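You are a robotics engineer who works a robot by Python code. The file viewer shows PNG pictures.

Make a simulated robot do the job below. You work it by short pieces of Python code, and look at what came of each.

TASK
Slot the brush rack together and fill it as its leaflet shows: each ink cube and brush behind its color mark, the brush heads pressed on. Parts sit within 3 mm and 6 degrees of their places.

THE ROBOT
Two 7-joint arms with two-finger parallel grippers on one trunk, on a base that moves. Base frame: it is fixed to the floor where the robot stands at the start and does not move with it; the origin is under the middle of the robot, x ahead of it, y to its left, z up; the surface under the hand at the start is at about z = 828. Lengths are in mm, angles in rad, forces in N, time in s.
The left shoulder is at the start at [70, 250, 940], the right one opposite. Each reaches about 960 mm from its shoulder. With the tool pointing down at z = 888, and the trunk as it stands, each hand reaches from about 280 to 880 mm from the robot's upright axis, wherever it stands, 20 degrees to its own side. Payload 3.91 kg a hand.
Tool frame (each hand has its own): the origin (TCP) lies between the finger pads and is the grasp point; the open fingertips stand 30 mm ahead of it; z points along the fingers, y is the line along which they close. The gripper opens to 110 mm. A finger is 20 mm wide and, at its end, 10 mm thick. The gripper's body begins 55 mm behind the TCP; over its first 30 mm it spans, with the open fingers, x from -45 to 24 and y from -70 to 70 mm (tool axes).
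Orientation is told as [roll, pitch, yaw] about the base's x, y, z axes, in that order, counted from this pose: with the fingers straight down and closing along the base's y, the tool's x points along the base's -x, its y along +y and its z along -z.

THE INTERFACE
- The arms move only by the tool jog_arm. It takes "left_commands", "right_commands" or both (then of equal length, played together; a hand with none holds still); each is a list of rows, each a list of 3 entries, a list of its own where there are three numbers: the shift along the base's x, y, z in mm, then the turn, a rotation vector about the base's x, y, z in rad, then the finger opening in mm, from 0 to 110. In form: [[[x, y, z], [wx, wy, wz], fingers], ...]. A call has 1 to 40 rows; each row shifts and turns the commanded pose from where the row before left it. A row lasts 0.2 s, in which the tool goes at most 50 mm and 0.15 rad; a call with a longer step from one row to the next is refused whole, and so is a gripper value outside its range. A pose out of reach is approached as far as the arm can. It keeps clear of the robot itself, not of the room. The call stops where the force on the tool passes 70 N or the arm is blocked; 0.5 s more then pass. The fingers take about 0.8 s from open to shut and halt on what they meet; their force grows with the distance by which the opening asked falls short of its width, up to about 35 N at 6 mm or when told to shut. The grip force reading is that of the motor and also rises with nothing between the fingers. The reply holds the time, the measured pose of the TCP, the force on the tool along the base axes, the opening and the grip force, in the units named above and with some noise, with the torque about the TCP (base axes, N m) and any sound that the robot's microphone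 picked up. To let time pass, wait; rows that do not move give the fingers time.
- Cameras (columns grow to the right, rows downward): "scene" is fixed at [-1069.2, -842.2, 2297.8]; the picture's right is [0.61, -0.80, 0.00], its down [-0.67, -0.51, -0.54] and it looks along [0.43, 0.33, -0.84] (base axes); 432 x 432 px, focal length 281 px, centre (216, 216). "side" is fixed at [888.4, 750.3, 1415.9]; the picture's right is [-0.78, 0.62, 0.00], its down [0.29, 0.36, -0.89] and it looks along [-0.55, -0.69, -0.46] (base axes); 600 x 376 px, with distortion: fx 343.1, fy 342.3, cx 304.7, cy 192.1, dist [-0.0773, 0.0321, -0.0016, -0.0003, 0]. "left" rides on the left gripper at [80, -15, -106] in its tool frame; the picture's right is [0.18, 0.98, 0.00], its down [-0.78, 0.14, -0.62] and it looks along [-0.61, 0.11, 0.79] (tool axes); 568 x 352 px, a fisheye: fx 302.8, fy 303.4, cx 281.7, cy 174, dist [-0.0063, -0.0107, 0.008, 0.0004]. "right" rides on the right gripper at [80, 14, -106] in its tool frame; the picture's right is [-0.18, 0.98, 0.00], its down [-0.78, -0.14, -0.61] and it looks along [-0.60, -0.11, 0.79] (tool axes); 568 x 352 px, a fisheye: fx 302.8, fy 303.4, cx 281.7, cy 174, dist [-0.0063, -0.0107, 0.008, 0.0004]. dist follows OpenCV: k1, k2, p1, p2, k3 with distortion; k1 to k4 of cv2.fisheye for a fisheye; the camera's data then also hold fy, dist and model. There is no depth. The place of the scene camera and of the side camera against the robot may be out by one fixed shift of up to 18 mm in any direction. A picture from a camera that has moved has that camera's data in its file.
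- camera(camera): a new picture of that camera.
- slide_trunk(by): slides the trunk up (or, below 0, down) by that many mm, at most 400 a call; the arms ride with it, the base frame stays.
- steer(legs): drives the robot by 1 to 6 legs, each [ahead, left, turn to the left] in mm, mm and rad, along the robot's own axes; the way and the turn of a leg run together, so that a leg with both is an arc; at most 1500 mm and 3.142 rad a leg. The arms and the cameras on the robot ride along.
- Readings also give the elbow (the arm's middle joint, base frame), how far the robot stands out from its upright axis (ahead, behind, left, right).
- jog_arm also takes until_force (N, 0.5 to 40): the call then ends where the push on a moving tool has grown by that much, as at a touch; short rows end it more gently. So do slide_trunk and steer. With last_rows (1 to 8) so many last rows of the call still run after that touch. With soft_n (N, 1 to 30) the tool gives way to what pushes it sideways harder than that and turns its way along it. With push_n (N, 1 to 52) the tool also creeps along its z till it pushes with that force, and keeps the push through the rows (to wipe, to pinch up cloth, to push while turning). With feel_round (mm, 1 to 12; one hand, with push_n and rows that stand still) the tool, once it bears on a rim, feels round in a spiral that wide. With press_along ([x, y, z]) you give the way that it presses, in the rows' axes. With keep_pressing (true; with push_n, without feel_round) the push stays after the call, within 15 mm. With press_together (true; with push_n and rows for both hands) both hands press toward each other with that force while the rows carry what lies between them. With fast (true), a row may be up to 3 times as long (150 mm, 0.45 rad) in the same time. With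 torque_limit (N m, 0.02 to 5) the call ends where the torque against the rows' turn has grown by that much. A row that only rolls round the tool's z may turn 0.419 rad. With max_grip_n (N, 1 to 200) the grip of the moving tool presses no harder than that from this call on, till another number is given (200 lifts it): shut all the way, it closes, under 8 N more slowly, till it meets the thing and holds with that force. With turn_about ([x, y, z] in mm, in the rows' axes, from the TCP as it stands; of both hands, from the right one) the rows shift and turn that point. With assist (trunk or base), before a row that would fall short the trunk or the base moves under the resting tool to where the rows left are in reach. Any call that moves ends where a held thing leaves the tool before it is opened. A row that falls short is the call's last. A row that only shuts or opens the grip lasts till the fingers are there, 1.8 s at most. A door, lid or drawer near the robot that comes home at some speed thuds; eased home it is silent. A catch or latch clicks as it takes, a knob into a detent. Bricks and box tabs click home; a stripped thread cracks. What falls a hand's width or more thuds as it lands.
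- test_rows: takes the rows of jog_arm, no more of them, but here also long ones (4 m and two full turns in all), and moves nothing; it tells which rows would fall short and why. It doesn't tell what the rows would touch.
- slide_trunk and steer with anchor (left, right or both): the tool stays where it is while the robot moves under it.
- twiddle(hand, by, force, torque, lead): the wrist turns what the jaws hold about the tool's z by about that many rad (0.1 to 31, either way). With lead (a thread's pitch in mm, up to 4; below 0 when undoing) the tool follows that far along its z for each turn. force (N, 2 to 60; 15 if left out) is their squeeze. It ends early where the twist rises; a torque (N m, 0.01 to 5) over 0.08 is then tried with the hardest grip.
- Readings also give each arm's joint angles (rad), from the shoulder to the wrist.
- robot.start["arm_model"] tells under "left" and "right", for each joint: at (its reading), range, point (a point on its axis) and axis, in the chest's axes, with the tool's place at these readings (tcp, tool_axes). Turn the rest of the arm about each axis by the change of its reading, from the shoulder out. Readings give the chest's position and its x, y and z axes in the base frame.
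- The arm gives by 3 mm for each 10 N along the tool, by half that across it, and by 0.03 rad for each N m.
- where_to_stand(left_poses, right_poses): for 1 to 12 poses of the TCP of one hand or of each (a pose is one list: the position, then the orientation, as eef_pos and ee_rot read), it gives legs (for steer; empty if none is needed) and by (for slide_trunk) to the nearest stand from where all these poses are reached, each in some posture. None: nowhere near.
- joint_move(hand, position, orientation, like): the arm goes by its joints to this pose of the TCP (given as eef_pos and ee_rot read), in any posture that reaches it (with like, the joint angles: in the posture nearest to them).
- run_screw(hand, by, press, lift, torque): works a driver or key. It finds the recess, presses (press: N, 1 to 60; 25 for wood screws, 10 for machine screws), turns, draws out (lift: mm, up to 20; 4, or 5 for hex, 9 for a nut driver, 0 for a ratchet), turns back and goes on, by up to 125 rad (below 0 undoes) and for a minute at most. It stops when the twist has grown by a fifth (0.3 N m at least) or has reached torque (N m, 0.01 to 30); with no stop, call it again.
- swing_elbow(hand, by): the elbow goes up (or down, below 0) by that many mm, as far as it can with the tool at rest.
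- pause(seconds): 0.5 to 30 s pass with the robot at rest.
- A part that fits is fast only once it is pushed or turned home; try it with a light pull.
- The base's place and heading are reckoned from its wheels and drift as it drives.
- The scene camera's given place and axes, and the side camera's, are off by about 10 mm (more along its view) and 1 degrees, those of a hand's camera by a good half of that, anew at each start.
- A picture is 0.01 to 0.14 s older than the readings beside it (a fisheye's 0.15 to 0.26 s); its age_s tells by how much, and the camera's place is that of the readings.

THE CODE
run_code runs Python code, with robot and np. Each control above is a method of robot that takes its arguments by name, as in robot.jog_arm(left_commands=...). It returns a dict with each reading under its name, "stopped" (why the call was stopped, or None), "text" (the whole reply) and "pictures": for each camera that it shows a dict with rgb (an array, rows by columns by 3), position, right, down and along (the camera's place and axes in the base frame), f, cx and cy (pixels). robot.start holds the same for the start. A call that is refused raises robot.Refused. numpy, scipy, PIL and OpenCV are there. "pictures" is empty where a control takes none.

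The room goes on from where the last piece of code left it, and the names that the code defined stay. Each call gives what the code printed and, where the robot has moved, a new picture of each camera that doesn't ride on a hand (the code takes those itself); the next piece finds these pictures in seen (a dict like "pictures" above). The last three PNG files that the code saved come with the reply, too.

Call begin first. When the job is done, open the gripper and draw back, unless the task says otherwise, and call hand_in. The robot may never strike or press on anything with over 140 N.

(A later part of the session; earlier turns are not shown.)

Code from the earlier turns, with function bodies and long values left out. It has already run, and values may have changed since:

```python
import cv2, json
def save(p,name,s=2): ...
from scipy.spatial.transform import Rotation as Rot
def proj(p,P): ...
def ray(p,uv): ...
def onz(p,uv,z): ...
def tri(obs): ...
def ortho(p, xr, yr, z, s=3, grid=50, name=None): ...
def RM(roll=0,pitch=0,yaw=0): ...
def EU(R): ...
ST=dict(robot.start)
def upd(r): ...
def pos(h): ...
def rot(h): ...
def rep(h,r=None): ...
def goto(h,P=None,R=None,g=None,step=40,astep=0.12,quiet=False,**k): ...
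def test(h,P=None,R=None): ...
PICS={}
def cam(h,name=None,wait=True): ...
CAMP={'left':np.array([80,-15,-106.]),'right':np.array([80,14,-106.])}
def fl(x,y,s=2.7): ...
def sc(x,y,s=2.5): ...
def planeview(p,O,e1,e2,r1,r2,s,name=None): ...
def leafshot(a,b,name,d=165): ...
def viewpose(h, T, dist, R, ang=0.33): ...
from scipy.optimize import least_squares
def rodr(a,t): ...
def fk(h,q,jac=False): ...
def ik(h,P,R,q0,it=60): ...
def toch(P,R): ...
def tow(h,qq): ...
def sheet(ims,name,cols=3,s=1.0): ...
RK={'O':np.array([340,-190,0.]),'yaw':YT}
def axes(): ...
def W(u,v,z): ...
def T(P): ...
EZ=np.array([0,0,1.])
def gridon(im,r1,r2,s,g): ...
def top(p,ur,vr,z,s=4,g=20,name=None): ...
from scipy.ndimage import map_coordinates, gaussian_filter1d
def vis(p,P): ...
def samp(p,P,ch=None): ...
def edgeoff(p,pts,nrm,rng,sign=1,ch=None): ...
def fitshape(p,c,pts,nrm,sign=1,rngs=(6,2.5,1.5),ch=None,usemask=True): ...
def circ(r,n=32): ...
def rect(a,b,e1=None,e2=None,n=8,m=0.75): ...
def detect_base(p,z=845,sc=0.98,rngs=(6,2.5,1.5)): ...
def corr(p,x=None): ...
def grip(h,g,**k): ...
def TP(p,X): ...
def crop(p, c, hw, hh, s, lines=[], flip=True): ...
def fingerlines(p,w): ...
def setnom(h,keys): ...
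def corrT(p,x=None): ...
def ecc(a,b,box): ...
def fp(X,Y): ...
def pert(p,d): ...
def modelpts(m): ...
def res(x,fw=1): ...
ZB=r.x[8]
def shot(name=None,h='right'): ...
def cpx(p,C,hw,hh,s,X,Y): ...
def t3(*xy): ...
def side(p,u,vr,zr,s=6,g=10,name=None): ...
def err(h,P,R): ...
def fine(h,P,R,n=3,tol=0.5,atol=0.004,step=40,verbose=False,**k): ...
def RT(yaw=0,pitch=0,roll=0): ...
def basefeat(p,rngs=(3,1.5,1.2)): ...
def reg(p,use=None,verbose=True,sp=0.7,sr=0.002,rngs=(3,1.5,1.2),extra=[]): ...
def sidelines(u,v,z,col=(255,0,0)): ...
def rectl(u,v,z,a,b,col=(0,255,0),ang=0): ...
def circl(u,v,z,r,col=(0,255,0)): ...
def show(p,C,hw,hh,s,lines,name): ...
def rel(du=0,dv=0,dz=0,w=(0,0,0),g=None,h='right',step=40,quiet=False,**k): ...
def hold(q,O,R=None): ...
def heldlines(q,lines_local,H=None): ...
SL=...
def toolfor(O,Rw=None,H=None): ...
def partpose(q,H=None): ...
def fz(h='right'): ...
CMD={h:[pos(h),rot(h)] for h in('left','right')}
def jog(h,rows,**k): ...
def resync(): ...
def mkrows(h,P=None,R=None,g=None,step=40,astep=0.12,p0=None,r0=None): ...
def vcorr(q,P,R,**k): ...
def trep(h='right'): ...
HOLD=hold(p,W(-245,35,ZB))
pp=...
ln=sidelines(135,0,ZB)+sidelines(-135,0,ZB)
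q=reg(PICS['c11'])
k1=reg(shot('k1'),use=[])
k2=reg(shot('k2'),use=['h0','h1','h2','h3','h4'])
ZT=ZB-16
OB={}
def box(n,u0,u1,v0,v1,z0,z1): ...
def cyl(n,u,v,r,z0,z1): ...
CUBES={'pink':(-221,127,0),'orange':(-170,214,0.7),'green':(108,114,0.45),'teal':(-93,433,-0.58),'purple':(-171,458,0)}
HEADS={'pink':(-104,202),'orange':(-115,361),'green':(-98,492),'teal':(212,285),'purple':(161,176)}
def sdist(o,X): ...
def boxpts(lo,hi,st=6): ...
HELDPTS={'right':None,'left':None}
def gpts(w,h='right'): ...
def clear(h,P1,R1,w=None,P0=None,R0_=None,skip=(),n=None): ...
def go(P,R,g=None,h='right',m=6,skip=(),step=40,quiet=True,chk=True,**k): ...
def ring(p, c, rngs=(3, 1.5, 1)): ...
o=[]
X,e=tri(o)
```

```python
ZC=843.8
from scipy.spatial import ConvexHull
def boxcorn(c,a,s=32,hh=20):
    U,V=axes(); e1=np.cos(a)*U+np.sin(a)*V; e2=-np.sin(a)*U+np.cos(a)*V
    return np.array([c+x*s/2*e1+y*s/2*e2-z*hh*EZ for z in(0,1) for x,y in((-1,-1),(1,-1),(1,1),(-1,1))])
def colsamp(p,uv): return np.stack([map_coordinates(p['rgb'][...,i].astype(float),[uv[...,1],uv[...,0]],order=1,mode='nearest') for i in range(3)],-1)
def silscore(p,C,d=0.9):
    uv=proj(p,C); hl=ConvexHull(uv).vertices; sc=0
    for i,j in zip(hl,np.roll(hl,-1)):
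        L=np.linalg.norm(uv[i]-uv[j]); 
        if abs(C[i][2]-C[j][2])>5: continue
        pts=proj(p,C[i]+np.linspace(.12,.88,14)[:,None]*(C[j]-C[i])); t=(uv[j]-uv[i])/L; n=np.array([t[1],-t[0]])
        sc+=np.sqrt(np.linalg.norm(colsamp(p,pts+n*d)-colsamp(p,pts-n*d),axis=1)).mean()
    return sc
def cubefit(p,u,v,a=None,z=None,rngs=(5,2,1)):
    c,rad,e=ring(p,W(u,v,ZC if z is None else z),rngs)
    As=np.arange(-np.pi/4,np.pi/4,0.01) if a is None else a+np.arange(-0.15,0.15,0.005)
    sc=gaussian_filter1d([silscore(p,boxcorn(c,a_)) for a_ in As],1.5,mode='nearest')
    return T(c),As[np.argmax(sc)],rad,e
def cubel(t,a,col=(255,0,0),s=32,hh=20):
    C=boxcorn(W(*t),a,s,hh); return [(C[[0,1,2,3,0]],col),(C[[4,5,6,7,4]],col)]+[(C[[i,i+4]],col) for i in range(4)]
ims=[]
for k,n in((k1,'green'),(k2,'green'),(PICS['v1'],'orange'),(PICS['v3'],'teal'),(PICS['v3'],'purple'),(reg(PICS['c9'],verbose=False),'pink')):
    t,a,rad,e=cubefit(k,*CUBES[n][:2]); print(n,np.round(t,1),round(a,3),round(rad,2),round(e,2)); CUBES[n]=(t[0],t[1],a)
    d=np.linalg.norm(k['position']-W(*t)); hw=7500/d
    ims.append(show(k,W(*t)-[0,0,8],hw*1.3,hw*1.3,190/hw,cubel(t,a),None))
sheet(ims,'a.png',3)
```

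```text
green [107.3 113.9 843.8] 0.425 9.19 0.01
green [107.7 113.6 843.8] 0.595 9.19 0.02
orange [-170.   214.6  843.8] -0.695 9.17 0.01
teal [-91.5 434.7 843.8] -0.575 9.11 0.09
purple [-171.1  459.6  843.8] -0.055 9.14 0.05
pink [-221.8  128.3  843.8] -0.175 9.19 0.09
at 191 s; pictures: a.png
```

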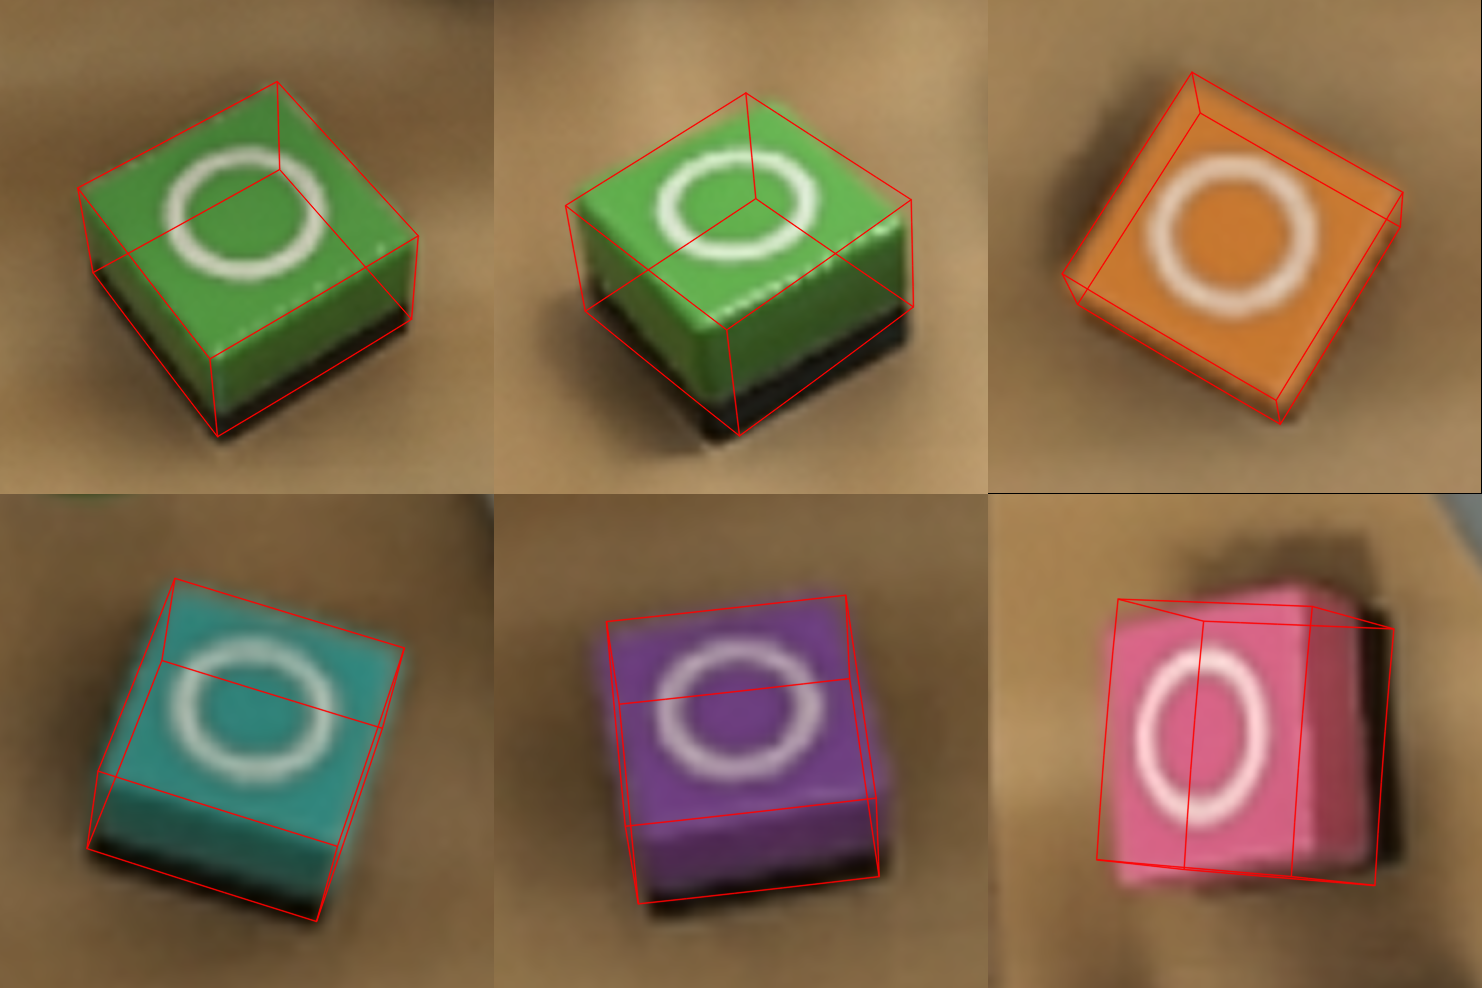

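```python
def edgepts(p,A_,B_,rng=2.5,n=14,m=0.15):
    pts=proj(p,A_+np.linspace(m,1-m,n)[:,None]*(B_-A_)); t=pts[-1]-pts[0]; t/=np.linalg.norm(t); nn=np.array([t[1],-t[0]])
    ts=np.arange(-rng,rng+.01,0.1); uv=pts[:,None]+ts[None,:,None]*nn
    S=np.stack([map_coordinates(p['rgb'][...,i].astype(float),[uv[...,1],uv[...,0]],order=3,mode='nearest') for i in range(3)],-1)
    G=np.linalg.norm(gaussian_filter1d(S,5,axis=1,order=1,mode='nearest'),axis=-1)
    return pts+ts[G.argmax(1)][:,None]*nn
def linedist(p,A_,B_,uv):
    # pixel distance of points to the projected 3D line
    L=proj(p,A_+np.linspace(-0.1,1.1,25)[:,None]*(B_-A_)); d=((uv[:,None]-L[None,:-1])**2).sum(-1); i=d.argmin(1)
    t=L[i+1]-L[i]; t/=np.linalg.norm(t,axis=1)[:,None]; r=uv-L[i]; return r[:,0]*t[:,1]-r[:,1]*t[:,0]
CS,CH=33.,22.
def cubefit(p,u,v,a=None,z=None,rngs=(5,2,1),free=False):
    c,rad,e=ring(p,W(u,v,ZC if z is None else z),rngs)
    if a is None:
        As=np.arange(-np.pi/4,np.pi/4,0.02); a=As[np.argmax([silscore(p,boxcorn(c,a_,CS,CH),1.5) for a_ in As])]
    x=np.array([a,CS,CH])
    for rng in (4,2.5,1.5):
        C=boxcorn(c,*x); hl=ConvexHull(proj(p,C)).vertices
        E=[(i,j,edgepts(p,C[i],C[j],rng)) for i,j in zip(hl,np.roll(hl,-1)) if (i<4)==(j<4)]
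        def res(x):
            C=boxcorn(c,*x); return np.r_[np.concatenate([linedist(p,C[i],C[j],uv) for i,j,uv in E]),(x[1:]-[CS,CH])*(0.02 if free else 0.5)]
        r=least_squares(res,x,loss='cauchy',f_scale=0.4,x_scale=[.02,1,1]); x=r.x
    return T(c),x[0],rad,np.round(np.r_[x[1:],np.median(np.abs(r.fun))],2)
ims=[]
for k,n in((k1,'green'),(k2,'green'),(PICS['v1'],'orange'),(PICS['v3'],'teal'),(PICS['v3'],'purple'),(reg(PICS['c9'],verbose=False),'pink')):
    t,a,rad,e=cubefit(k,*CUBES[n][:2],free=True); print(n,np.round(t,1),round(a,3),round(rad,2),e); CUBES[n]=(t[0],t[1],a)
    d=np.linalg.norm(k['position']-W(*t)); hw=7500/d
    ims.append(show(k,W(*t)-[0,0,8],hw*1.3,hw*1.3,190/hw,cubel(t,a,s=e[0],hh=e[1]),None))
sheet(ims,'a.png',3)
```

```text
green [107.3 113.9 843.8] 0.429 9.19 [31.68 23.45  0.1 ]
green [107.7 113.6 843.8] 0.432 9.19 [30.75 24.01  0.19]
orange [-170.   214.6  843.8] -0.661 9.17 [31.39 12.85  0.1 ]
teal [-91.5 434.7 843.8] -0.558 9.1 [32.17 22.98  0.19]
purple [-171.   459.6  843.8] 0.056 9.14 [32.71 22.36  0.11]
pink [-221.8  128.3  843.8] 0.019 9.19 [30.45 16.22  0.13]
at 191 s; pictures: a.png
```

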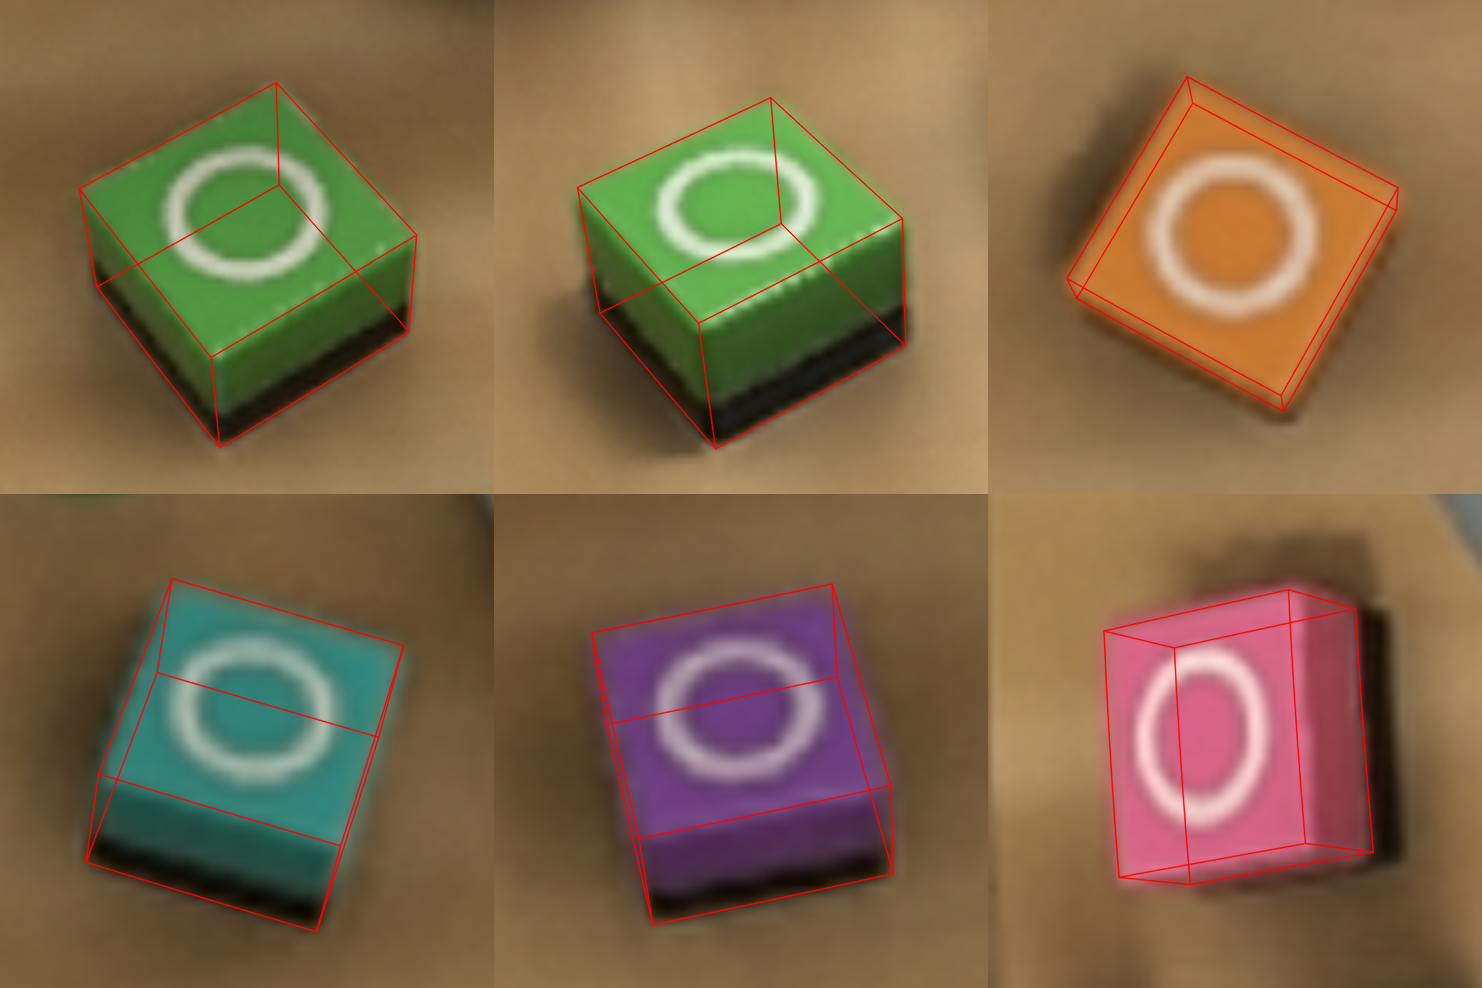

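```python
ZT=821.4; CS,CH=32.,22.5
box('table',-272,1800,-105,545,700,ZT)
pv=PICS['v3']
def o2(p,u,v,z): return proj(p,W(u,v,z))
print('leaflet corner',T(onz(pv,o2(pv,-54,342.5,846),ZT)),T(onz(PICS['v1'],o2(PICS['v1'],-54,335,846),ZT)),'back',T(onz(pv,o2(pv,-48,521,846),ZT)),'right',T(onz(PICS['v2'],o2(PICS['v2'],290,322,846),ZT)))
def sdist(o,X,_s=sdist):
    if o[0]!='l': return _s(o,X)
    v0=349-0.035*(np.clip(X[:,0],-45,380)+45)
    a=-(X[:,1]-v0)*0.866+(X[:,2]-ZT)*0.5
    d=np.stack([np.maximum(a,X[:,2]-1088),-46-X[:,0]],-1); return np.linalg.norm(np.maximum(d,0),axis=-1)+np.minimum(d.max(-1),0)
print('robot',T(np.r_[ST['robot x, y, heading'][:2],0]))
def grasp_pose(C,yaw,pitch=0,tipd=6):
    # C: point on the tool axis, tipd mm behind the fingertips
    R=RT(yaw,pitch); return C-R[:,2]*(30-tipd),R
for n in('teal','purple'):
    u,v,a=CUBES[n]
    for k in (0,1,-1,2):
        for pit in (0,-0.2,-0.35,-0.5,0.3):
            P,R=grasp_pose(W(u,v,837),a+k*np.pi/2,pit,6)
            print(n,k,pit,clear('right',P,R,48,P,R,skip=('cube_'+n,'table'),n=1)[:3])
```

```text
leaflet corner [-44.20936706 350.16360897 821.4       ] [-45.54644751 349.7866966  821.4       ] back [-37.76780562 541.80006186 821.4       ] right [303.48999442 338.18980254 821.4       ]
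robot [ -93.52277048 -442.93081339    0.        ]
teal 0 0 [('body:leaf', -31.6), ('finger:leaf', 5.4), ('finger:cube_purple', 17.7)]
teal 0 -0.2 [('body:leaf', -17.9), ('finger:leaf', 7.2), ('finger:cube_purple', 16.3)]
teal 0 -0.35 [('body:leaf', -7.1), ('finger:leaf', 8.7), ('finger:cube_purple', 15.5)]
teal 0 -0.5 [('body:leaf', 1.9), ('finger:leaf', 9.6), ('finger:cube_purple', 15.2)]
teal 0 0.3 [('body:leaf', -51.1), ('body:wall', -19.9), ('finger:leaf', -6.7)]
teal 1 0 [('body:leaf', -18.1), ('cam:leaf', 2.7), ('finger:head_green', 13.2)]
teal 1 -0.2 [('body:leaf', -37.3), ('cam:leaf', 0.9), ('finger:leaf', 2.2)]
teal 1 -0.35 [('body:leaf', -44.7), ('finger:leaf', -7.2), ('cam:leaf', 1.6)]
teal 1 -0.5 [('body:leaf', -48.9), ('finger:leaf', -15.8), ('cam:leaf', 2.4)]
teal 1 0.3 [('body:wall', 3.6), ('finger:head_green', 7.1), ('body:leaf', 8.8)]
teal -1 0 [('body:leaf', -35.0), ('finger:head_green', 13.2), ('finger:leaf', 15.3)]
teal -1 -0.2 [('body:leaf', -15.8), ('cam:wall', 8.9), ('finger:head_green', 9.1)]
teal -1 -0.35 [('body:leaf', -4.4), ('body:wall', -2.0), ('cam:wall', -0.9)]
teal -1 -0.5 [('body:wall', -19.4), ('cam:wall', -9.0), ('finger:head_green', 1.5)]
teal -1 0.3 [('body:leaf', -50.5), ('finger:leaf', -4.1), ('cam:leaf', 4.4)]
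teal 2 0 [('cam:leaf', -43.2), ('body:leaf', -16.7), ('finger:leaf', 5.4)]
teal 2 -0.2 [('cam:leaf', -58.8), ('body:leaf', -34.4), ('cam:wall', -6.7)]
teal 2 -0.35 [('cam:leaf', -68.7), ('body:leaf', -51.2), ('body:wall', -29.9)]
teal 2 -0.5 [('cam:leaf', -76.7), ('body:leaf', -71.5), ('body:wall', -57.8)]
teal 2 0.3 [('cam:leaf', -23.2), ('body:leaf', 1.2), ('finger:leaf', 8.2)]
purple 0 0 [('finger:cube_teal', 18.2), ('finger:rail', 18.5), ('finger:head_green', 25.4)]
purple 0 -0.2 [('finger:cube_teal', 16.1), ('finger:rail', 19.1), ('finger:head_green', 27.1)]
purple 0 -0.35 [('finger:cube_teal', 15.0), ('finger:rail', 18.9), ('finger:head_green', 28.6)]
purple 0 -0.5 [('finger:cube_teal', 14.0), ('finger:rail', 18.8), ('finger:head_green', 30.1)]
purple 0 0.3 [('body:wall', -40.0), ('finger:rail', 17.4), ('finger:cube_teal', 21.6)]
purple 1 0 [('body:wall', 14.9), ('cam:leaf', 18.0), ('body:leaf', 73.9)]
purple 1 -0.2 [('cam:leaf', -10.2), ('body:wall', 13.2), ('body:leaf', 25.9)]
purple 1 -0.35 [('cam:leaf', -28.5), ('body:leaf', -10.1), ('body:wall', 12.1)]
purple 1 -0.5 [('cam:leaf', -43.6), ('body:leaf', -36.9), ('body:wall', 11.0)]
purple 1 0.3 [('body:wall', 16.7), ('finger:rail', 41.5), ('cam:leaf', 56.4)]
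purple -1 0 [('body:wall', 13.7), ('body:leaf', 72.7), ('finger:leaf', 112.8)]
purple -1 -0.2 [('body:wall', 15.0), ('body:leaf', 93.5), ('finger:leaf', 112.1)]
purple -1 -0.35 [('body:wall', 16.0), ('finger:rail', 40.1), ('body:leaf', 106.8)]
purple -1 -0.5 [('body:wall', 17.0), ('finger:rail', 35.3), ('finger:leaf', 111.4)]
purple -1 0.3 [('body:leaf', 1.6), ('body:wall', 11.4), ('finger:cube_teal', 37.2)]
purple 2 0 [('cam:wall', -18.6), ('finger:cube_teal', 18.2), ('finger:rail', 18.5)]
purple 2 -0.2 [('cam:wall', -48.1), ('body:wall', -15.7), ('finger:rail', 17.7)]
purple 2 -0.35 [('cam:wall', -66.7), ('body:wall', -51.7), ('finger:rail', 17.3)]
purple 2 -0.5 [('cam:wall', -75.9), ('body:wall', -75.7), ('finger:rail', 17.1)]
purple 2 0.3 [('finger:cube_teal', 15.3), ('finger:rail', 18.9), ('cam:wall', 19.1)]
at 191 s; pictures: none, as the robot has not moved
```

```python
box('wall',-2000,2000,560,700,0,2500)
u,v,a=CUBES['teal']
for yaw,pit,w in((a+np.pi/2,0.3,44),(a+np.pi/2,0.4,44),(a+np.pi/2,0.5,44),(a+np.pi/4-np.pi/2,-0.2,54),(a+np.pi/4-np.pi/2,-0.35,54),(a+np.pi/4+np.pi/2,0.2,54)):
    P,R=grasp_pose(W(u,v,837),yaw,pit,6); print(round(yaw,2),pit,clear('right',P,R,w,P,R,skip=('cube_teal','table'),n=1))
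far={'purple':grasp_pose(W(-171,460,837),0.056,-0.1),'teal1':grasp_pose(W(u,v,837),a+np.pi/2,0.4),'teal2':grasp_pose(W(u,v,837),a-np.pi/4,-0.3),'rail':grasp_pose(W(-233,344,837),0,0),'ghead':grasp_pose(W(-98,492,840),-1.2,-0.25),'view':(W(-140,400,1020),RT(0,0)),'mid':(W(-40,150,860),RT(0,0))}
bx,by,bh=ST['robot x, y, heading']
for dh in (0.5,0.7,0.9):
    Rb=Rot.from_euler('z',bh+dh).as_matrix(); o={}
    for k,(P,R) in far.items():
        q_,e,m,el=ik('right',Rb.T@(P-[bx,by,1100]),Rb.T@R,[1.8,0.5,-1.7,1.2,1.8,-1.5,1],40); o[k]=(round(float(m),2) if e<2 else -1,np.round(T(Rb@el+[bx,by,1100])).tolist())
    print(dh,o)
```

```text
1.01 0.3 [('finger:head_green', 7.5), ('body:leaf', 8.8), ('cam:leaf', 10.4), ('body:wall', 15.6)]
1.01 0.4 [('body:wall', 4.0), ('finger:head_green', 4.7), ('cam:leaf', 14.2), ('body:leaf', 15.8)]
1.01 0.5 [('body:wall', -7.4), ('finger:head_green', 2.2), ('cam:leaf', 17.8), ('finger:leaf', 18.1)]
-1.34 -0.2 [('finger:head_green', 0.2), ('body:leaf', 10.0), ('finger:head_orange', 21.0), ('finger:leaf', 26.2)]
-1.34 -0.35 [('finger:head_green', 0.5), ('finger:head_orange', 17.9), ('body:leaf', 23.4), ('finger:leaf', 25.8)]
1.8 0.2 [('cam:leaf', -27.1), ('finger:head_green', 0.2), ('finger:head_orange', 21.0), ('finger:leaf', 26.2)]
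0.5 {'purple': (0.53, [37.0, 133.0, 1084.0]), 'teal1': (-1, [21.0, 130.0, 1085.0]), 'teal2': (0.46, [77.0, 137.0, 1101.0]), 'rail': (0.57, [70.0, 136.0, 1100.0]), 'ghead': (-1, [-29.0, 118.0, 1074.0]), 'view': (0.37, [110.0, 128.0, 1181.0]), 'mid': (0.47, [317.0, 67.0, 1107.0])}
0.7 {'purple': (0.63, [80.0, 169.0, 1095.0]), 'teal1': (0.25, [32.0, 169.0, 1096.0]), 'teal2': (0.45, [107.0, 166.0, 1111.0]), 'rail': (0.59, [89.0, 168.0, 1105.0]), 'ghead': (0.51, [60.0, 170.0, 1099.0]), 'view': (0.35, [135.0, 154.0, 1174.0]), 'mid': (0.34, [318.0, 68.0, 1099.0])}
0.9 {'purple': (0.64, [95.0, 184.0, 1099.0]), 'teal1': (0.26, [60.0, 191.0, 1105.0]), 'teal2': (0.43, [119.0, 178.0, 1107.0]), 'rail': (0.58, [97.0, 184.0, 1103.0]), 'ghead': (0.51, [82.0, 187.0, 1104.0]), 'view': (0.27, [142.0, 168.0, 1146.0]), 'mid': (0.24, [313.0, 52.0, 1105.0])}
at 191 s; pictures: none, as the robot has not moved
```

```python
go(W(20,120,1020),RT(-0.6,0),m=4)
go(W(-40,190,1060),RT(0,0.1))
b0=shot('pre_turn')
upd(robot.steer(legs=[[0,0,0.8]],anchor='right')); print(ST['robot x, y, heading'],ST['stopped']); resync(); trep(); print(T(pos('left')))
b1=shot('post_turn')
def findring(p,u,v,z=None,rng=18):
    z=ZC if z is None else z; pts,N=circ(1.,24); g=p['rgb'].astype(float).min(2)
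    du,dv=np.meshgrid(np.arange(-rng,rng+.1,1.),np.arange(-rng,rng+.1,1.)); C=W(u+du.ravel(),v+dv.ravel(),np.full(du.size,z))
    def S(r):
        uv=proj(p,C[:,None]+N[None]*r); return map_coordinates(g,[uv[...,1],uv[...,0]],order=1,mode='nearest')
    sc=np.percentile(S(9.2)-np.maximum(S(5.5),S(13)),25,axis=1); i=sc.argmax(); return T(C[i]),sc[i]
def holes_top(p,z,vv):
    o=[]
    for i in range(5):
        r=fitshape(p,W((i-2)*50,vv,z),*circ(6.6),rngs=(6,2.5,1.5))
        o.append(np.round(T(r[0])[:2],1).tolist() if r and r[2]<0.3 else None)
    return o
for b in(b0,b1):
    print([(n,np.round(cubefit(b,*findring(b,*CUBES[n][:2])[0][:2],CUBES[n][2])[0][:2],1)) for n in('orange','green')],holes_top(b,845,287))
sheet([b0['rgb'][::-1,::-1],b1['rgb'][::-1,::-1]],'a.png',2,1.4)
```

```text
[-58.8, 29.0, 0.551] None
right uvz [ -43.5  188.2 1059.6] rpy [-0.001  0.102  0.008] F [ 0.4 -0.2 -0.5] T [-0.01  0.01  0.  ] w 110.1 gf 0.1 stop None
[-697.78770382 -473.60214097 1249.7       ]
[('orange', array([-169.9,  214.2])), ('green', array([107.5, 112.4]))] [[-99.6, 286.1], [-50.4, 285.9], [-1.2, 286.3], [48.1, 286.1], None]
[('orange', array([-172. ,  213.7])), ('green', array([105.5, 113.6]))] [[-102.4, 285.8], [-53.2, 286.0], [-3.8, 286.4], [45.1, 286.5], None]
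at 203 s; pictures: scene, side, a.png
```

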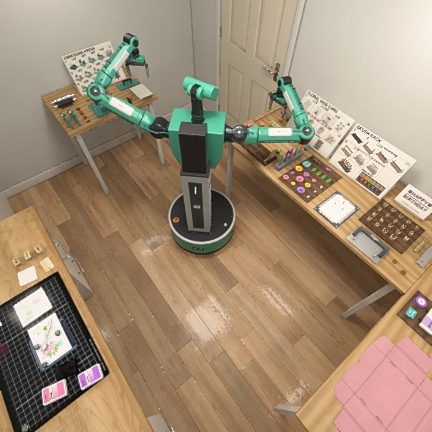

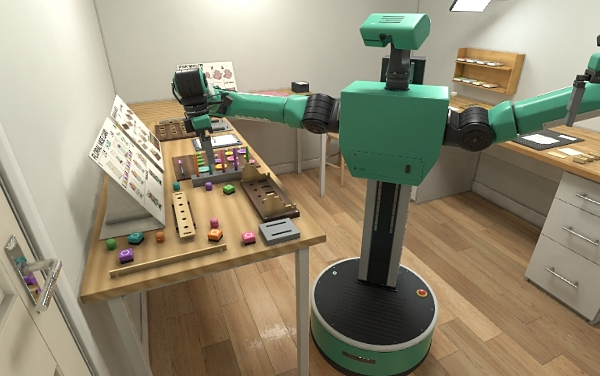

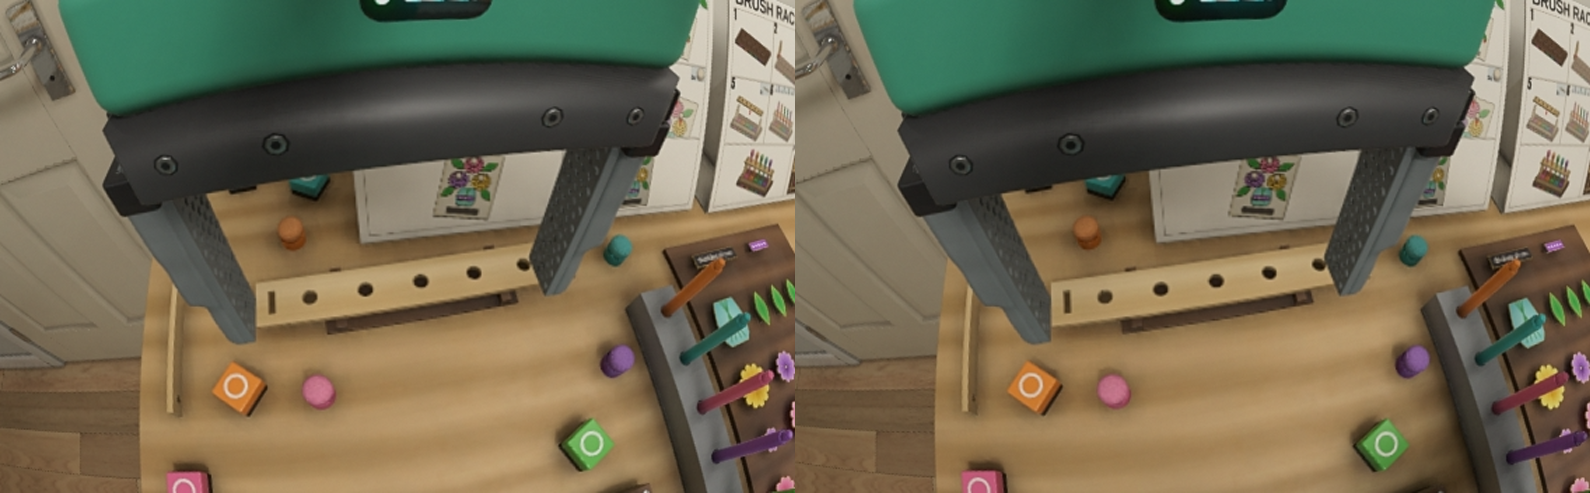

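```python
def shiftRK(nom,meas):
    # nom, meas: (n,2) rack coordinates; move the rack frame so that meas -> nom
    nom=np.asarray(nom,float); meas=np.asarray(meas,float); a=nom-nom.mean(0); b=meas-meas.mean(0)
    th=np.arctan2((a[:,0]*b[:,1]-a[:,1]*b[:,0]).sum(),(a*b).sum()) if len(nom)>1 else 0
    c,s=np.cos(th),np.sin(th); t=meas.mean(0)-np.array([[c,-s],[s,c]])@nom.mean(0)
    RK['O']=W(t[0],t[1],0.); RK['yaw']+=th; print('rack frame shift',np.round(t,2),round(th,4))
shiftRK([(-169.9,214.2),(107.5,112.4),(-99.6,286.1),(48.1,286.1)],[(-172,213.7),(105.5,113.6),(-102.4,285.8),(45.1,286.5)])
go(W(-150,300,1020),RT(0,0))
go(W(-150,400,980),RT(0,0)); f1=shot('far1')
go(W(-190,420,970),RT(-0.9,-0.2)); f2=shot('far2')
for k in(f1,f2):
    for n in('teal','purple'):
        t,a,rad,e=cubefit(k,*CUBES[n]); print(n,np.round(t,1),round(a,3),round(rad,2),e)
sheet([f1['rgb'][::-1,::-1],f2['rgb'][::-1,::-1]],'a.png',2,1.5)
sheet([top(k,(-260,-20),(320,570),ZT+32,3.3,20) for k in(f1,f2)],'b.png',2)
```

```text
rack frame shift [-1.2   0.37] 0.0057
teal [-93.  434.  843.8] -0.552 9.17 [32.57 22.37  0.19]
purple [-172.4  458.9  843.8] 0.04 9.21 [32.07 23.1   0.24]
teal [-92.6 434.  843.8] -0.549 9.21 [32.03 23.27  0.11]
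purple [-172.4  459.   843.8] 0.028 9.26 [32.14 23.44  0.1 ]
at 209 s; pictures: scene, side, a.png, b.png
```

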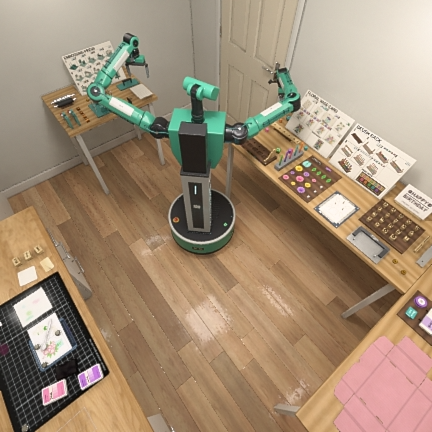

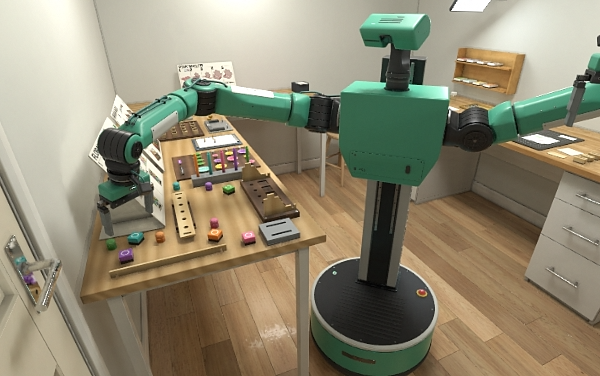

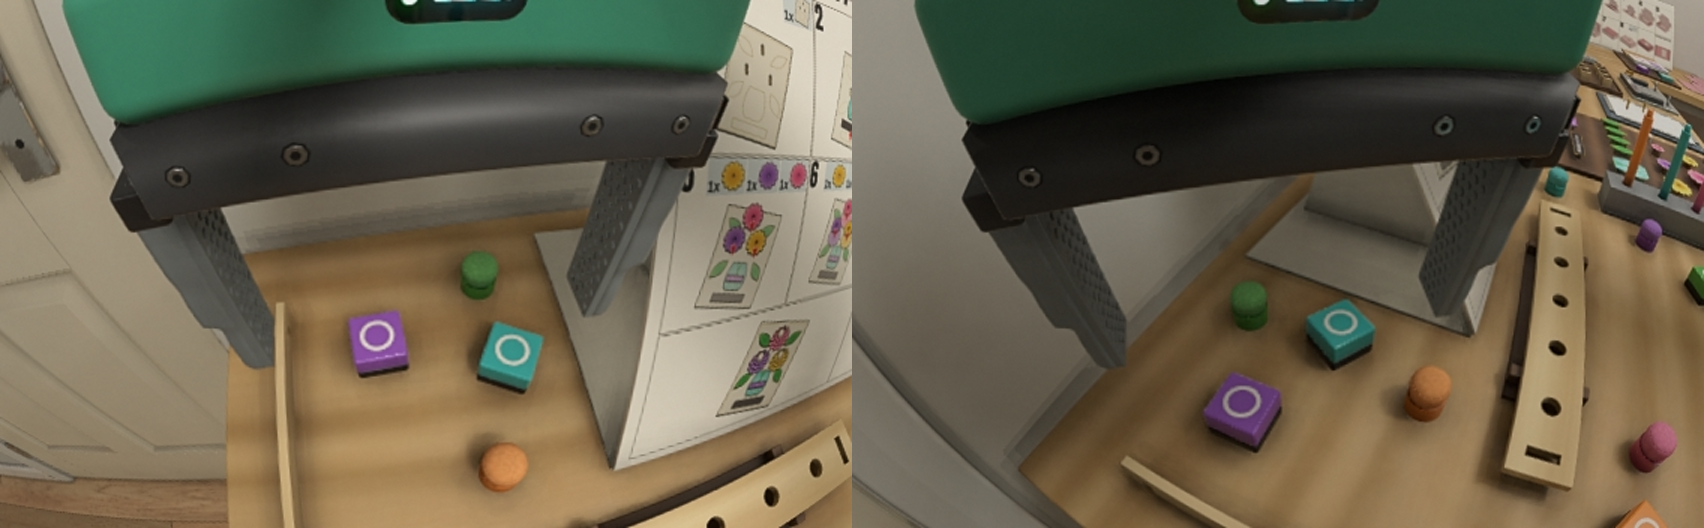

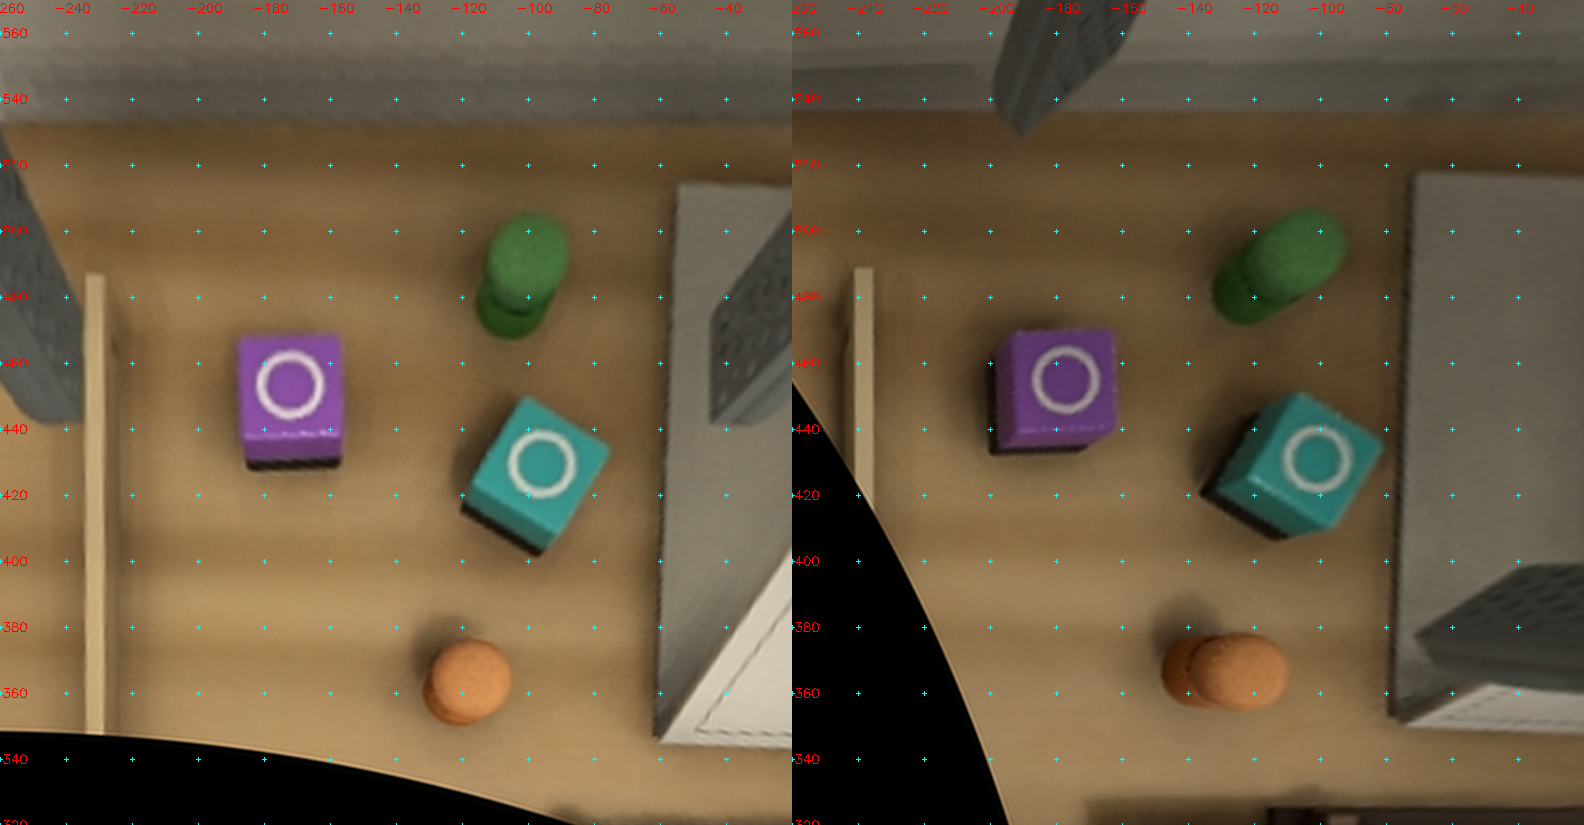

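```python
CUBES['teal']=(-92.8,434,-0.55); CUBES['purple']=(-172.4,459,0.035)
def revsil(p,base,prof,axis=EZ,n=48):
    # silhouette (convex hull, px) of a body of revolution; prof: list of (r,h)
    a=np.arange(n)*2*np.pi/n; e1=np.cross(axis,[1,0.3,0]); e1/=np.linalg.norm(e1); e2=np.cross(axis,e1)
    X=np.concatenate([base+h*axis+r*(np.cos(a)[:,None]*e1+np.sin(a)[:,None]*e2) for r,h in prof]); uv=proj(p,X)
    return uv[ConvexHull(uv).vertices]
def resamp(poly,n=60):
    P=np.r_[poly,poly[:1]]; s=np.r_[0,np.cumsum(np.linalg.norm(np.diff(P,axis=0),axis=1))]; t=np.linspace(0,s[-1],n,endpoint=False)
    Q=np.c_[np.interp(t,s,P[:,0]),np.interp(t,s,P[:,1])]; d=np.roll(Q,-1,0)-np.roll(Q,1,0); d/=np.linalg.norm(d,axis=1)[:,None]
    return Q,np.c_[d[:,1],-d[:,0]]
def polydist(poly,uv):
    e=np.roll(poly,-1,0)-poly; n=np.c_[e[:,1],-e[:,0]]/np.maximum(np.linalg.norm(e,axis=1),1e-9)[:,None]
    return ((uv[:,None]-poly[None])*n[None]).sum(-1).max(1)
def chroma(rgb):
    f=rgb.astype(float)+8; return np.concatenate([400*f/f.sum(-1,keepdims=True),0.35*f.mean(-1,keepdims=True)],-1)
def siledges(p,poly,rng,n=60):
    Q,N=resamp(poly,n); ts=np.arange(-rng,rng+.01,0.1); uv=Q[:,None]+ts[None,:,None]*N[:,None]
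    S=np.stack([map_coordinates(p['rgb'][...,i].astype(float),[uv[...,1],uv[...,0]],order=3,mode='nearest') for i in range(3)],-1)
    G=np.linalg.norm(gaussian_filter1d(chroma(S),6,axis=1,order=1,mode='nearest'),axis=-1)
    return Q+ts[G.argmax(1)][:,None]*N
HP=np.array([12.,12.8,30.,3.])
def hprof(x): return [(x[0],0),(x[1],17),(x[1],x[2]-x[3]),(x[1]-0.3*x[3],x[2]-0.3*x[3]),(x[1]-x[3],x[2])]
def headfit(ps,u,v,free=False,z=None,rngs=(6,3,1.5)):
    z=ZT if z is None else z; x=np.r_[u,v,HP]
    for rng in rngs:
        E=[siledges(p,revsil(p,W(x[0],x[1],z),hprof(x[2:])),rng) for p in ps]
        def res(x): return np.r_[np.concatenate([polydist(revsil(p,W(x[0],x[1],z),hprof(x[2:])),e) for p,e in zip(ps,E)]),(x[2:]-HP)*(0.2 if free else 10)]
        r=least_squares(res,x,loss='cauchy',f_scale=0.5,diff_step=1e-4); x=r.x
    return np.round(x,2),round(float(np.median(np.abs(r.fun))),2)
def drawsil(p,C,hw,s,polys):
    c=proj(p,C); im=crop(p,c,hw,hw,s)
    for poly in polys: cv2.polylines(im,[np.round((c+hw-poly)*s*16).astype(np.int32)],True,(255,255,0),1,cv2.LINE_AA,4)
    return im
ims=[]
for n,(u,v) in (('green',(-97.5,497)),('orange',(-117,365))):
    x,e=headfit([f1,f2],u,v,True); print(n,x,e); HEADS[n]=tuple(x[:2]); cyl('head_'+n,x[0],x[1],13,ZT,853)
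    ims+=[drawsil(k,W(x[0],x[1],836),30,7,[revsil(k,W(x[0],x[1],ZT),hprof(x[2:]))]) for k in(f1,f2)]
sheet(ims,'a.png',4)
u,v,a=CUBES['teal']
for yaw,pit,w in((a+np.pi/2,0.3,44),(a+np.pi/2,0.4,44),(a,-0.5,44),(a+np.pi/4-np.pi/2,-0.3,52)):
    P,R=grasp_pose(W(u,v,836),yaw,pit,6); print(round(yaw,2),pit,clear('right',P,R,w,P,R,skip=('cube_teal','table'),n=1))
```

```text
green [-97.02 500.36  11.99  12.4   25.57   3.65] 0.19
orange [-115.1   366.41   12.2    12.89   26.55    4.4 ] 0.2
1.02 0.3 [('body:leaf', 10.6), ('cam:leaf', 11.1), ('finger:head_green', 14.1), ('body:wall', 16.6)]
1.02 0.4 [('body:wall', 5.6), ('finger:head_green', 11.8), ('cam:leaf', 14.6), ('body:leaf', 17.6)]
-0.55 -0.5 [('body:leaf', 2.1), ('finger:leaf', 12.6), ('finger:cube_purple', 16.4), ('finger:head_orange', 31.7)]
-1.34 -0.3 [('finger:head_green', 10.5), ('finger:head_orange', 14.7), ('body:leaf', 19.9), ('finger:leaf', 27.2)]
at 209 s; pictures: a.png
```

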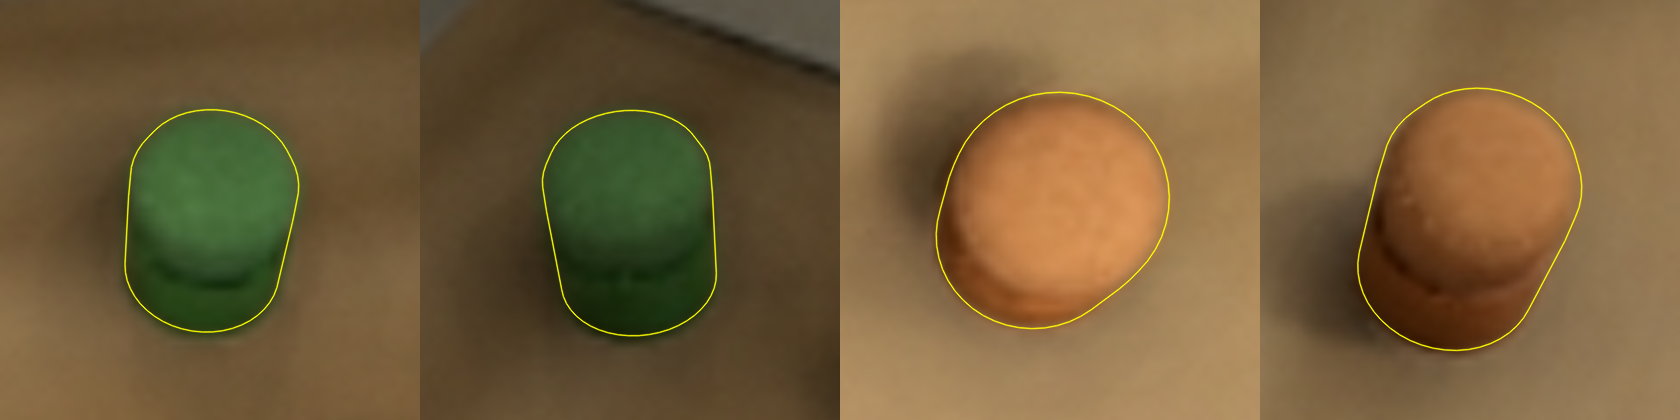

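```python
HP=np.array([12.,12.5,26.,4.])
def axmove(d,h='right',step=10,**k):
    v=CMD[h][1][:,2]*d; U,V=axes(); return rel(v@U,v@V,v[2],h=h,step=step,**k)
def pickcube(n,k,pit,back=45,w=46):
    global HOLD
    u,v,a=CUBES[n]; P,R=grasp_pose(W(u,v,835.5),a+k*np.pi/2,pit)
    go(P-R[:,2]*back,R,g=w,m=4)
    p=shot(); t,a2,rad,e=cubefit(p,u,v,a); print('hover',np.round(t,1),round(a2,3),rad,e)
    assert np.hypot(t[0]-u,t[1]-v)<5 and abs(a2-a)<0.08
    CUBES[n]=(t[0],t[1],(a+a2)/2); u,v,a=CUBES[n]; P,R=grasp_pose(W(u,v,835.5),a+k*np.pi/2,pit)
    c=clear('right',P,R,w,skip=('cube_'+n,)); print(c); assert c[0][1]>3
    vcorr(p,P,R,step=5,until_force=6)
    p=shot('pick'); t,a2,rad,e=cubefit(p,u,v,a); print('at grip',np.round(t,1),rad,'in tool',np.round(p['R'].T@(W(*t)-p['tcp']),1))
    show(p,W(*t),110,70,5,cubel(t,a,hh=22.5),'a.png')
go(W(-180,430,960),RT(0,-0.1),g=46)
pickcube('purple',0,-0.1)
```

```text
hover [-173.4  458.8  843.8] 0.032 9.176511708787586 [32.58 22.47  0.21]
[('finger:table', 7.1), ('finger:rail', 17.2), ('finger:cube_teal', 19.3), ('finger:head_green', 35.6)]
right uvz [-174.6  457.   860.4] rpy [ 0.003 -0.102  0.031] F [-0.3 -0.1  0.5] T [0.01 0.   0.03] w 45.6 gf 0.0 stop None
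at grip [-174.   459.8  843.8] 9.21947120127295 in tool [-1.1 -0.7 16.9]
at 215 s; pictures: scene, side, a.png
```

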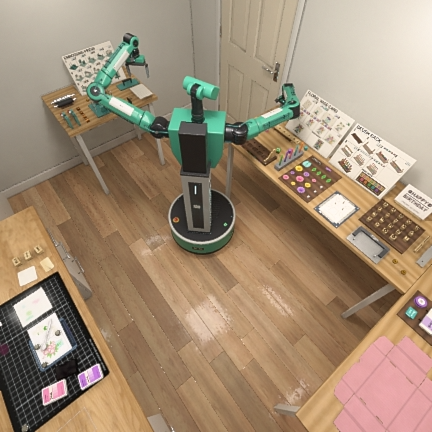

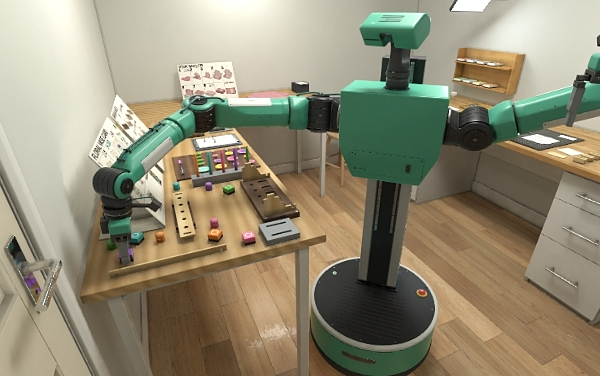

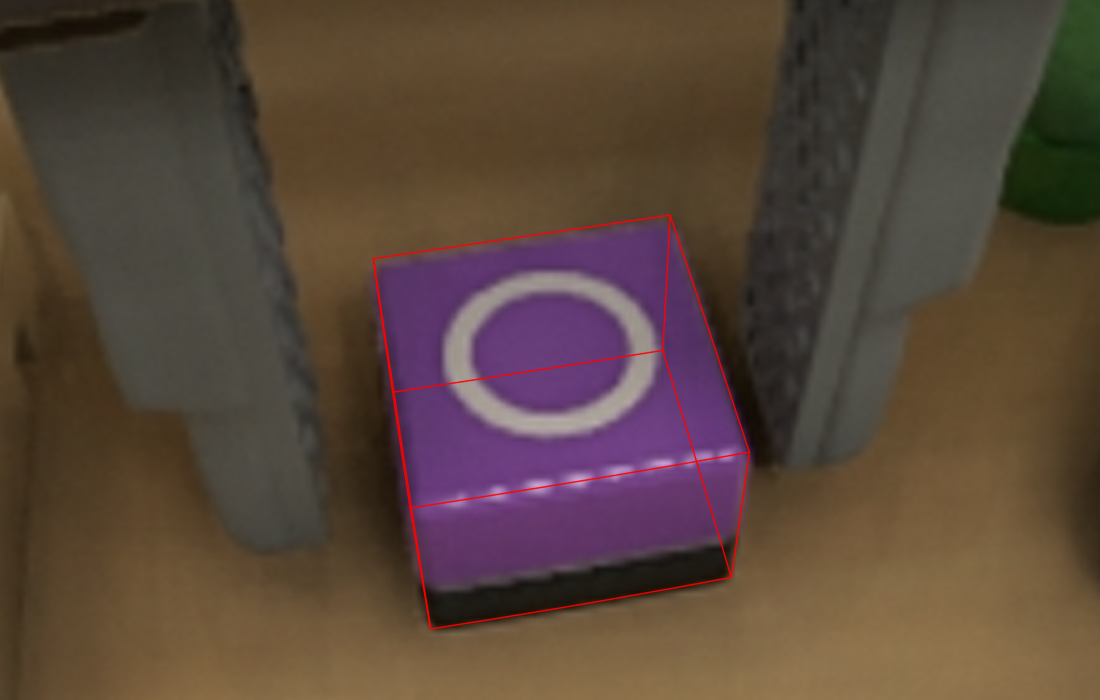

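```python
def Rz(a):
    U,V=axes(); return Rot.from_rotvec([0,0,a]).as_matrix()@np.c_[U,V,EZ]
def closecube(n):
    global HOLD,RINGPX
    rel(g=0,max_grip_n=20); u,v,a=CUBES[n]
    p=shot('held'); t,a2,rad,e=cubefit(p,u,v,a); RINGPX=proj(p,W(*t))
    ty=p['R'][:,1]; U,V=axes(); at=np.arctan2(-ty@V,-ty@U)   # yaw of the tool against the rack
    HOLD=hold(p,W(*t),Rz(at)); print('held',np.round(t,1),round(a2,3),'tool yaw',round(at,3),rad,'in tool',np.round(HOLD[0],2))
    HELDPTS['right']=HOLD[0]+boxpts((-16,-16,-22.5),(16,16,0),5)@HOLD[1].T; OB.pop('cube_'+n,None)
def checkheld(p):
    c0=p['tcp']+p['R']@HOLD[0]; c,rad,e=ring(p,c0,(2,1,1)); print('ring moved px',np.round(proj(p,c)-RINGPX,2),'rad',round(rad,2),'w',p['w'])
closecube('purple')
axmove(-50,step=10); checkheld(shot())
go(W(-160,380,980),RT(0,-0.1))
go(W(-40,170,1020),RT(-0.5,-0.1))
def turn(a):
    upd(robot.steer(legs=[[0,0,float(a)]],anchor='right')); print(ST['robot x, y, heading'],ST['stopped']); resync(); trep()
turn(-0.8)
go(W(0,10,1020),RT(0,-0.1))
p=shot('loc'); checkheld(p); print([(n,np.round(T(m)[:2]-T(c)[:2],1)) for n,c,m in basefeat(p,(6,2.5,1.5))])
save(p['rgb'][::-1,::-1],'a.png',2)
```

```text
right uvz [-174.4  457.3  860.3] rpy [-0.001 -0.099  0.033] F [0. 0. 0.] T [-0.02 -0.    0.01] w 32.3 gf 20.2 stop None
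held [-174.6  460.7  843.8] 0.018 tool yaw 0.033 9.205709695363003 in tool [-1.87  0.21 16.77]
right uvz [-174.4  450.8  910. ] rpy [-0.001 -0.099  0.033] F [-0.1  0.2  0.5] T [ 0.03 -0.   -0.01] w 32.3 gf 20.1 stop None
ring moved px [-0.    0.01] rad 9.21 w 32.3
[-60.4, 31.4, -0.256] None
right uvz [ -36.6  169.6 1020. ] rpy [-0.003 -0.101 -0.508] F [-0.4  0.2  0.2] T [-0.01  0.02 -0.01] w 32.3 gf 20.4 stop None
ring moved px [-0.07 -0.11] rad 9.21 w 32.3
[('h0', array([-0.5,  2.2])), ('h1', array([-0.3,  2.2])), ('h2', array([-0.2,  1.9])), ('h3', array([-0. ,  1.9])), ('h4', array([-0.1,  1.7])), ('s1', array([-0.5, -2.7]))]
at 232 s; pictures: scene, side, a.png
```

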